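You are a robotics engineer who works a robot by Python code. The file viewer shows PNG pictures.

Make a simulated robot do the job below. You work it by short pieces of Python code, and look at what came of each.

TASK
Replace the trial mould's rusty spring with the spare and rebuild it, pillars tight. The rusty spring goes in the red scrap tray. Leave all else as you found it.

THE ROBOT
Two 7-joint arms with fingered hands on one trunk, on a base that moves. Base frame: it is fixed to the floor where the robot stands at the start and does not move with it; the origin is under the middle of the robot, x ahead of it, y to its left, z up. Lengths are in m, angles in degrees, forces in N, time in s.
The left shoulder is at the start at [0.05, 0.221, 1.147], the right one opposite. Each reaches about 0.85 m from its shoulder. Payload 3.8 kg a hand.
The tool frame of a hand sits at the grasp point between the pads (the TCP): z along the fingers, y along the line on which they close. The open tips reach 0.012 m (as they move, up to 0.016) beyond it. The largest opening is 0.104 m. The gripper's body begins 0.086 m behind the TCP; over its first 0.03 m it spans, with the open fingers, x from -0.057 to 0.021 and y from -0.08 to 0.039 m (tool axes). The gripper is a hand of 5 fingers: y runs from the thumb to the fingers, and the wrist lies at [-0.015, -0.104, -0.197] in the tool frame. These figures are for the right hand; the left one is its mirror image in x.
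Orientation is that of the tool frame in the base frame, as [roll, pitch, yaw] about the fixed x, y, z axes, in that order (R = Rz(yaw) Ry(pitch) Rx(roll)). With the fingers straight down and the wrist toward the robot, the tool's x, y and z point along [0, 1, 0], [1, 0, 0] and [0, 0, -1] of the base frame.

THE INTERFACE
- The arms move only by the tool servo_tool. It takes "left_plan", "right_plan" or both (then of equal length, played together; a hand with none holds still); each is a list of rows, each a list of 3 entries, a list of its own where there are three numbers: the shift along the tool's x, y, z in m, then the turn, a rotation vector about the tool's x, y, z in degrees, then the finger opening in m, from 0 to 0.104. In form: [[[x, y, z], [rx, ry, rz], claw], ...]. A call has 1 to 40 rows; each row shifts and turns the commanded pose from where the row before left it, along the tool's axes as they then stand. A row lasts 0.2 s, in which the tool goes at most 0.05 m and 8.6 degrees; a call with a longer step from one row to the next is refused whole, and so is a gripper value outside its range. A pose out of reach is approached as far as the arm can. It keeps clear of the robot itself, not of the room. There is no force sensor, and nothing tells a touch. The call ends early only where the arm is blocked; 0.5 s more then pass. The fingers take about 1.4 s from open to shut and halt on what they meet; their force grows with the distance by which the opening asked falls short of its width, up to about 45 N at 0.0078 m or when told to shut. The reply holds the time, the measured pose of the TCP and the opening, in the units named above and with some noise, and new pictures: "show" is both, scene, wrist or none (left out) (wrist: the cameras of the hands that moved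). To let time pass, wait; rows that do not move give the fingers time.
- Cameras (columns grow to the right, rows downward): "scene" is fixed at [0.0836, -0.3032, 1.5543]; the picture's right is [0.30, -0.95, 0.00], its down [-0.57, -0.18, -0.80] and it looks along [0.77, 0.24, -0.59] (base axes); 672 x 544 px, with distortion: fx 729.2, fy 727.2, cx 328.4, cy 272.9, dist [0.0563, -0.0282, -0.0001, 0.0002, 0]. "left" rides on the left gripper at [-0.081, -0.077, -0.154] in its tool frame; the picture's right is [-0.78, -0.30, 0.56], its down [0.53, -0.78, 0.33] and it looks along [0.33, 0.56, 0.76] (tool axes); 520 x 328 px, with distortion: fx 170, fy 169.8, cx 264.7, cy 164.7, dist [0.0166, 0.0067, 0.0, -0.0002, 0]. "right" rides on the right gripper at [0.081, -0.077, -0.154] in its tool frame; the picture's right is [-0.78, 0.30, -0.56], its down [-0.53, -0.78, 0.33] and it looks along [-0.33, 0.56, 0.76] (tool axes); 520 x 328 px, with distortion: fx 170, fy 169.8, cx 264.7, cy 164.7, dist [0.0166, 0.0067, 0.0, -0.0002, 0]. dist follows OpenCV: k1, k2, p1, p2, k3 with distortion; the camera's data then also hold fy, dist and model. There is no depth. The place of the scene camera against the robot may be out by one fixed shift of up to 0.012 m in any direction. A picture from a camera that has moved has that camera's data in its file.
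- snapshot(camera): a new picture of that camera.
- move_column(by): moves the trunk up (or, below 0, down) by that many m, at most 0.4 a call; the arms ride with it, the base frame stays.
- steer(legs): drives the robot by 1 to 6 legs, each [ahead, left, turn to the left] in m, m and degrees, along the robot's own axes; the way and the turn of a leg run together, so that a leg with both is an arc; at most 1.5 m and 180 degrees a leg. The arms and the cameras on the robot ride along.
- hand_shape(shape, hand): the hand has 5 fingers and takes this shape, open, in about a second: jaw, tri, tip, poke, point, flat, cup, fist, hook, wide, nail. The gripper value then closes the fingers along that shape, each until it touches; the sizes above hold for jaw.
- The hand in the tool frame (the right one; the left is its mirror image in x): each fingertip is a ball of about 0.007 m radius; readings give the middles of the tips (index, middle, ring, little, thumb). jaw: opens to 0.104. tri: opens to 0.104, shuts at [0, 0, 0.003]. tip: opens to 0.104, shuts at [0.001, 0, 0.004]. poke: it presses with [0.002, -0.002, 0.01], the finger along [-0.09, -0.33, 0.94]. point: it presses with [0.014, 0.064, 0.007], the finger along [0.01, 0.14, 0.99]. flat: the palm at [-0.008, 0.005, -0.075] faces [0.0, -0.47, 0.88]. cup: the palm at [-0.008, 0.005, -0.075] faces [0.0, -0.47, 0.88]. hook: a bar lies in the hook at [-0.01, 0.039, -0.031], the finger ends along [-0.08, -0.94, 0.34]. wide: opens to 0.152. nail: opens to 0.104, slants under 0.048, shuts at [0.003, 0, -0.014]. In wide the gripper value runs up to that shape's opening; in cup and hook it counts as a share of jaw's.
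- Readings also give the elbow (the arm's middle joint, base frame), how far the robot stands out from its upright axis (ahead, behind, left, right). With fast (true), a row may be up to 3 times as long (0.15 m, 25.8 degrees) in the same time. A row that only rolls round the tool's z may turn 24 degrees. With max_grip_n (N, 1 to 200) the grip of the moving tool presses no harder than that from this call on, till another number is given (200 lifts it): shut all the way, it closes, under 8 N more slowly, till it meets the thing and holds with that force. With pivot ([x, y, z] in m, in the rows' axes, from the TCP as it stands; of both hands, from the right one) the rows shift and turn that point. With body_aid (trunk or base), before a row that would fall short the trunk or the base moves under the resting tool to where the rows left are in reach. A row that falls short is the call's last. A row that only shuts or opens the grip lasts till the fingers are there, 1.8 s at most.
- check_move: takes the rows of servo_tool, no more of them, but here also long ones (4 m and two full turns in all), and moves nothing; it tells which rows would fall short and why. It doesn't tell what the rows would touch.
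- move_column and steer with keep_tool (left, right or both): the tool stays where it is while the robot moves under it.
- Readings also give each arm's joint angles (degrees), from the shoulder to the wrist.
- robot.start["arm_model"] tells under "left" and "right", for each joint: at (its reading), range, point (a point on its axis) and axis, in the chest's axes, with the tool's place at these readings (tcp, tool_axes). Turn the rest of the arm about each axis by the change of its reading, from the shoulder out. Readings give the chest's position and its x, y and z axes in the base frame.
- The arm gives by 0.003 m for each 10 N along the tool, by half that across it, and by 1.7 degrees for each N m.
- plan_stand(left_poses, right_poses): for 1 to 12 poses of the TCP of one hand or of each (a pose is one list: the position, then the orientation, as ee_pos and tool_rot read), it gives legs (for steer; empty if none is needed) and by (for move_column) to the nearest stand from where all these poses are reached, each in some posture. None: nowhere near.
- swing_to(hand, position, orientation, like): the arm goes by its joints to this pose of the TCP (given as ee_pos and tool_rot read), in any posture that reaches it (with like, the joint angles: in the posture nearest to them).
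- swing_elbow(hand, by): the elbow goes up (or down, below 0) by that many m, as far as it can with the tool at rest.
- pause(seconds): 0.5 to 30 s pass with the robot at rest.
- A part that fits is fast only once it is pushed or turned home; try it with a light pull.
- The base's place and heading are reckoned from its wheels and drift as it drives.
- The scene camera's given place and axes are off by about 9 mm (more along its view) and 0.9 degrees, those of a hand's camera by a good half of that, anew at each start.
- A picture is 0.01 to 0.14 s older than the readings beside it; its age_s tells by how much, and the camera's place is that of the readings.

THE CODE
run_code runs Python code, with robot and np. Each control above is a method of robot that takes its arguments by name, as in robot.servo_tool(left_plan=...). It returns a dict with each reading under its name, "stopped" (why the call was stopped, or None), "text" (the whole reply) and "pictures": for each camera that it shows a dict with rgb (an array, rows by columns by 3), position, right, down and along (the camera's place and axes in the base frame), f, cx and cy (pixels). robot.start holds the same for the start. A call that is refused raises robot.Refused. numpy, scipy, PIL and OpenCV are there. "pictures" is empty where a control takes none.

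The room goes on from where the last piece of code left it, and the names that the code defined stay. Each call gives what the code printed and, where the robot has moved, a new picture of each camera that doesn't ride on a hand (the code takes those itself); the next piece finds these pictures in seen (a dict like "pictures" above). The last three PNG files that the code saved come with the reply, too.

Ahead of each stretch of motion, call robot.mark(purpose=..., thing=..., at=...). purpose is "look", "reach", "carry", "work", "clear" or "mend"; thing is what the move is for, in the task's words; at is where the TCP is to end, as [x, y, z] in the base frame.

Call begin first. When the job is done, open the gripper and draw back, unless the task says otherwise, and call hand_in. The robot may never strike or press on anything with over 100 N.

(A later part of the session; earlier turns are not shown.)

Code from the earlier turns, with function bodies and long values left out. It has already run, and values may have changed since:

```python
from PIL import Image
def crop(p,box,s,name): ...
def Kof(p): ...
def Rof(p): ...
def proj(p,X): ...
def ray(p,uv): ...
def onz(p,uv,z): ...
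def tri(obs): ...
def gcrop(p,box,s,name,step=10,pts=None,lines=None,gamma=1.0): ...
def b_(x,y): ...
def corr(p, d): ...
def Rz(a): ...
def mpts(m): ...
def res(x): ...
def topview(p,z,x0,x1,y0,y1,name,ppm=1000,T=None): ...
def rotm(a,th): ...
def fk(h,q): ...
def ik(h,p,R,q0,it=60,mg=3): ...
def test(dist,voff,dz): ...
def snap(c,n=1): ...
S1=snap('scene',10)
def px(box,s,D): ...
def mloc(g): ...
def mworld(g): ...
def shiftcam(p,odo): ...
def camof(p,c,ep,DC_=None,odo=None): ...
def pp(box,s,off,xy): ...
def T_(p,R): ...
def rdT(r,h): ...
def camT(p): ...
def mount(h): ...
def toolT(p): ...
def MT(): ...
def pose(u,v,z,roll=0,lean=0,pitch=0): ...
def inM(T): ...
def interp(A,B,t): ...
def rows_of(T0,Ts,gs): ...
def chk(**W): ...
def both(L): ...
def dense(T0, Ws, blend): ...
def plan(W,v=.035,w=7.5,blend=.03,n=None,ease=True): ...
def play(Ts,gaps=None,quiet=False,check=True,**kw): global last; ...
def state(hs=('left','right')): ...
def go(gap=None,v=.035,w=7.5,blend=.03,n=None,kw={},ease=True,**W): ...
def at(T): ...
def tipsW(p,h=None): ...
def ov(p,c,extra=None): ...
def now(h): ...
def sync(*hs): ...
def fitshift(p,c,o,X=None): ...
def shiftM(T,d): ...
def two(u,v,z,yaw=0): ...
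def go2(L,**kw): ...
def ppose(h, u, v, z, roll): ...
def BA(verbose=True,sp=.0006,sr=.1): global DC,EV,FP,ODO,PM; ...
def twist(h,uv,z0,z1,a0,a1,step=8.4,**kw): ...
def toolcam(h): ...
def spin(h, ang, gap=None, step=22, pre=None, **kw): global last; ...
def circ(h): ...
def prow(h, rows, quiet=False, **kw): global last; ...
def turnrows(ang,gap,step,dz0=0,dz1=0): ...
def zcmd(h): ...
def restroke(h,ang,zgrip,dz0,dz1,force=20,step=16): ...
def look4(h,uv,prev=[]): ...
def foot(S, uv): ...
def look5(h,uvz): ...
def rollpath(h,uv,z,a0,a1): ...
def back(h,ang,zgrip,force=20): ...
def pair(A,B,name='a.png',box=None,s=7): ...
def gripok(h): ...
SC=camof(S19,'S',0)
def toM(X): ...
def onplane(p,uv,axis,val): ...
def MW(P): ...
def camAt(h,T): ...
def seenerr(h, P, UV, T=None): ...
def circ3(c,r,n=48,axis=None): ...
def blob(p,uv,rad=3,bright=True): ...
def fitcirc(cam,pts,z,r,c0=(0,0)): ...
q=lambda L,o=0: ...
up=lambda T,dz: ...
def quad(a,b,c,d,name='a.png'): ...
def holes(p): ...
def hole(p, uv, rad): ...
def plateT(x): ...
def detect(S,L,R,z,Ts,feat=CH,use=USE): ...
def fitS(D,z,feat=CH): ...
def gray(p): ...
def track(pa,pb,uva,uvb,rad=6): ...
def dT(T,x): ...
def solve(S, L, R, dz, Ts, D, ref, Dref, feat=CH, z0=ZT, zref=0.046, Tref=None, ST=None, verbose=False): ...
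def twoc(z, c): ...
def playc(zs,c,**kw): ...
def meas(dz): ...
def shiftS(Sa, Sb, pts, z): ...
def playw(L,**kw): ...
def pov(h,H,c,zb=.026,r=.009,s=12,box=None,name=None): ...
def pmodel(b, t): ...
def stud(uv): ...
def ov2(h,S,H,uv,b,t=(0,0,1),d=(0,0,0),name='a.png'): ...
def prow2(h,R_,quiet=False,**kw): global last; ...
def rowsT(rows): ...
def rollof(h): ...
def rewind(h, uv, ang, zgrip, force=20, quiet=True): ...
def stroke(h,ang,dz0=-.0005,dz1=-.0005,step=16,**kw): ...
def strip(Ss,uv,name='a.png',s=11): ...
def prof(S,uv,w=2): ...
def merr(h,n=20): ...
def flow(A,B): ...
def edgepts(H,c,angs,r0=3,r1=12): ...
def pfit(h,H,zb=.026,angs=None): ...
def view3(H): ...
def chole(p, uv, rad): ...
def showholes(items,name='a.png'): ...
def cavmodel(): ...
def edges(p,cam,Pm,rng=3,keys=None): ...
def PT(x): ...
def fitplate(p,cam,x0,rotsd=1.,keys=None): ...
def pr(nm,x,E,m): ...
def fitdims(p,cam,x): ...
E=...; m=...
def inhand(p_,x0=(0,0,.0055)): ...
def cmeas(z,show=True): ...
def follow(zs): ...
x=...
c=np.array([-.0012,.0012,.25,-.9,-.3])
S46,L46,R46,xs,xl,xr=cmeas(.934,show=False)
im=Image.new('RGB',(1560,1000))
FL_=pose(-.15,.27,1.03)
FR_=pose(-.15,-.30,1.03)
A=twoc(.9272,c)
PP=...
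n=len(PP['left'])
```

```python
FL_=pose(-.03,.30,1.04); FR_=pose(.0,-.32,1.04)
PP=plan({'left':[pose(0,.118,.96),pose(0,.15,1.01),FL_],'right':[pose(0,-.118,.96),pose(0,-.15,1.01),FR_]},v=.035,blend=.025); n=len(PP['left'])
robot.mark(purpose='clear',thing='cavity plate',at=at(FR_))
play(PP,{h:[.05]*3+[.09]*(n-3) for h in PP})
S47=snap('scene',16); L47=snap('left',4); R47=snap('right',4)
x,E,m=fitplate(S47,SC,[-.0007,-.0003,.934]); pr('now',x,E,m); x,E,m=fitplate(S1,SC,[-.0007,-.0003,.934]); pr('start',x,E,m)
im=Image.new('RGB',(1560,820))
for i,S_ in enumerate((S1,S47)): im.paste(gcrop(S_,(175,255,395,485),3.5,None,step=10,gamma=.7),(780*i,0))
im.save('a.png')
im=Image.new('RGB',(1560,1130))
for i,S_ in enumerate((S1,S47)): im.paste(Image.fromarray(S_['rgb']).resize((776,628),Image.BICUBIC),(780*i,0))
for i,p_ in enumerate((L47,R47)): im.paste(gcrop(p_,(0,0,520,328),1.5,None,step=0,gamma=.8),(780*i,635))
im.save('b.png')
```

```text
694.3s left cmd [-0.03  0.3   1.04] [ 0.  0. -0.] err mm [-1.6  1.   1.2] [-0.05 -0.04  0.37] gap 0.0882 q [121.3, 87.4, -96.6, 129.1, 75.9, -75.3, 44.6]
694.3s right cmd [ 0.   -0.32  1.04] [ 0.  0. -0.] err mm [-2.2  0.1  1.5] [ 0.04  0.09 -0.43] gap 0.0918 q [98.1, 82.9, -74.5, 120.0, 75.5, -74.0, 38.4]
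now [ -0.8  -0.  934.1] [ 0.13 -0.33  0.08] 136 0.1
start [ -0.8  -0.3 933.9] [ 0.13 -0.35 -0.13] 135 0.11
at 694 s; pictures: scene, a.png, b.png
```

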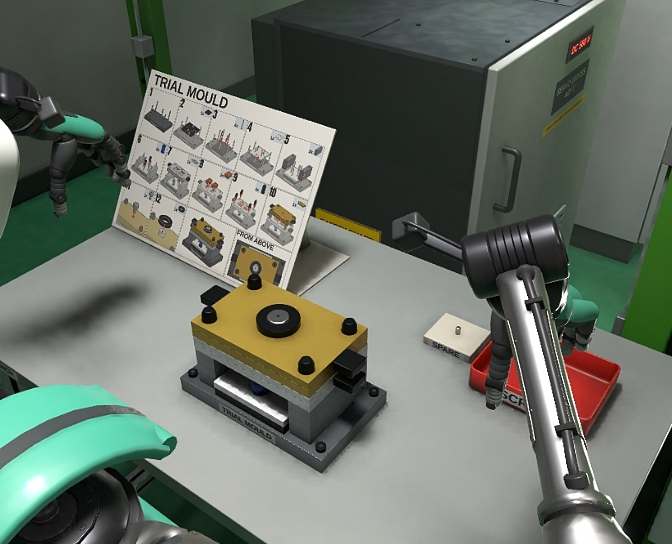

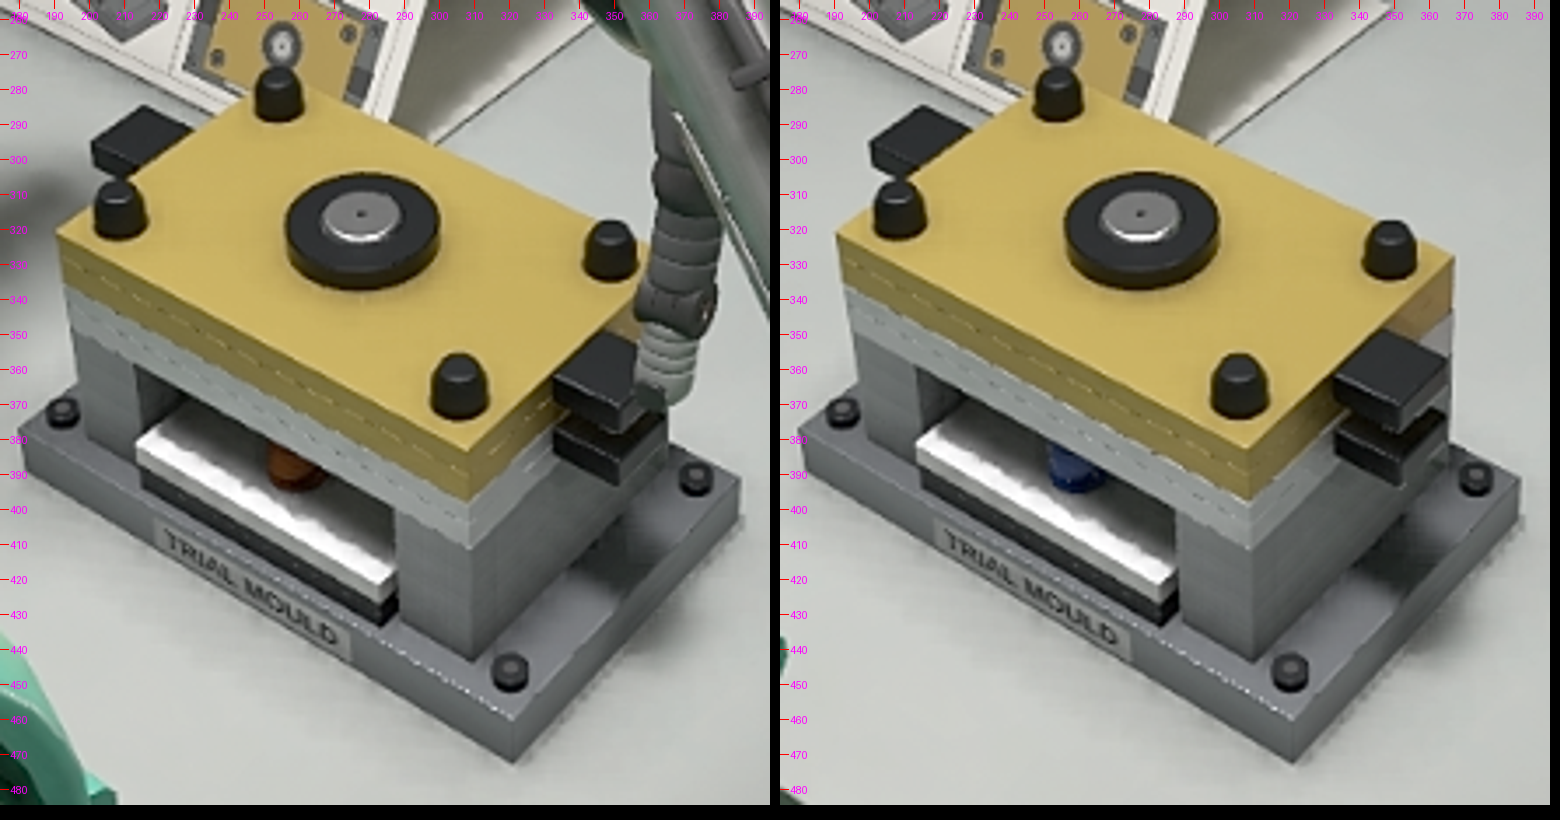

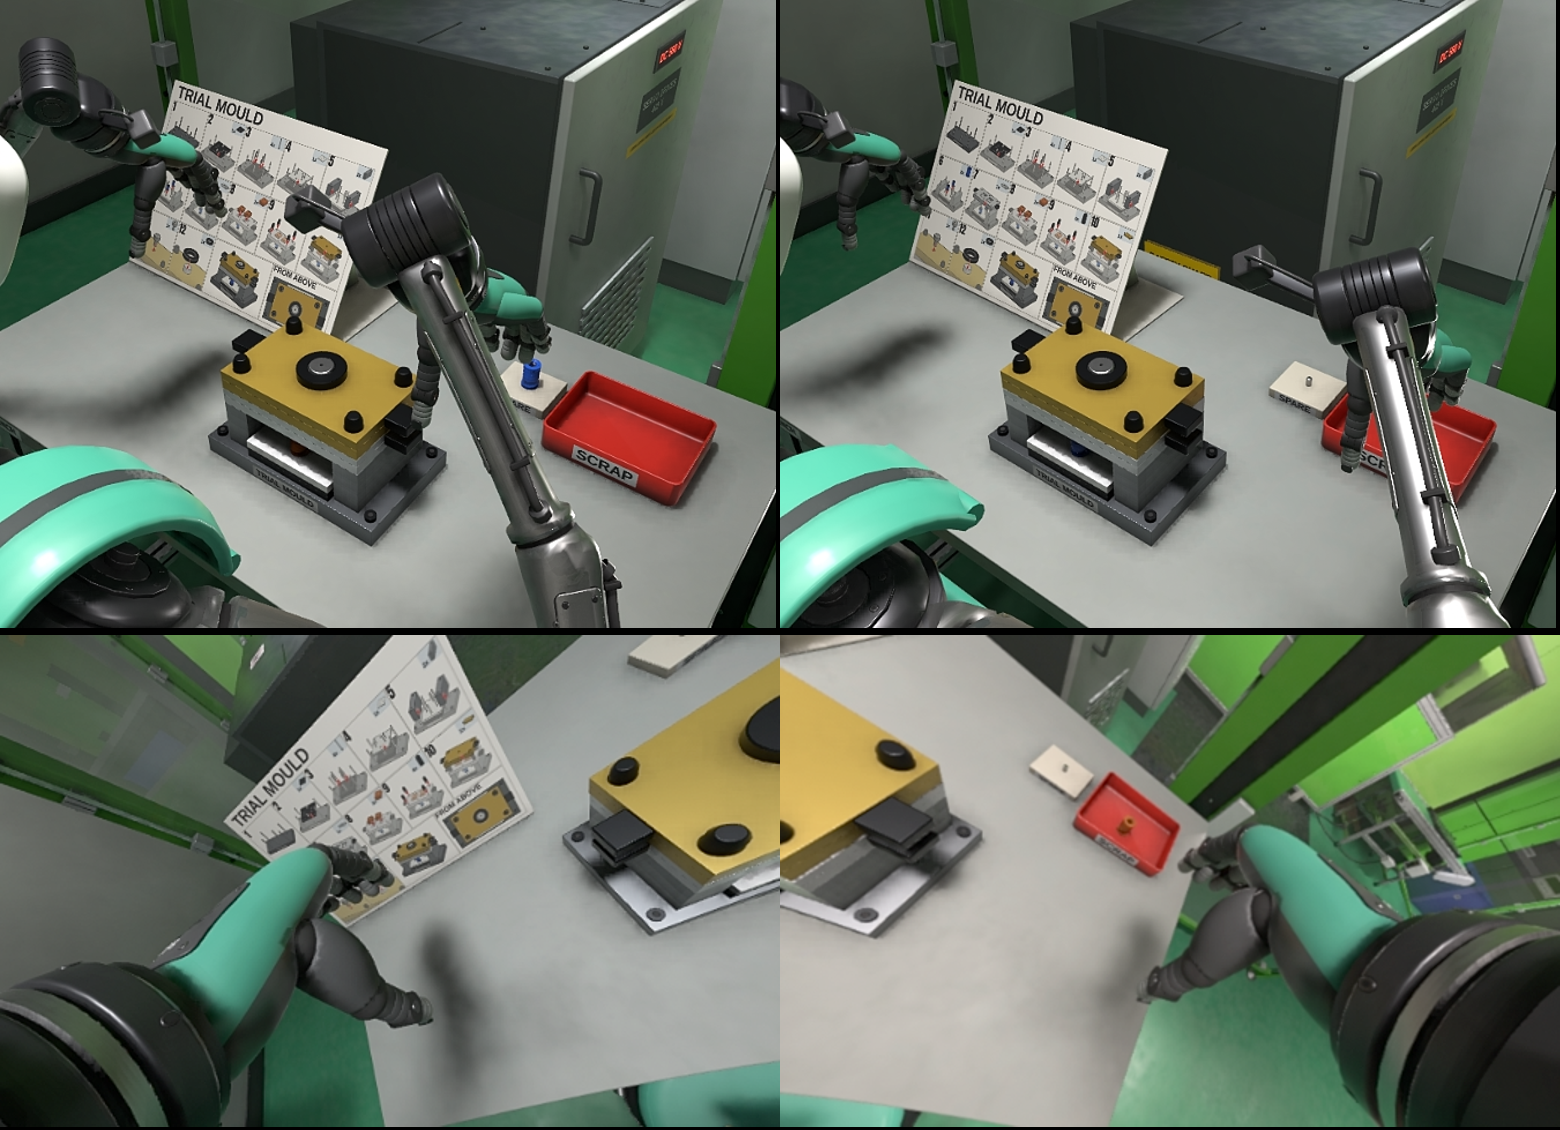

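Request:
hand_in()

```text
Handed in.
```

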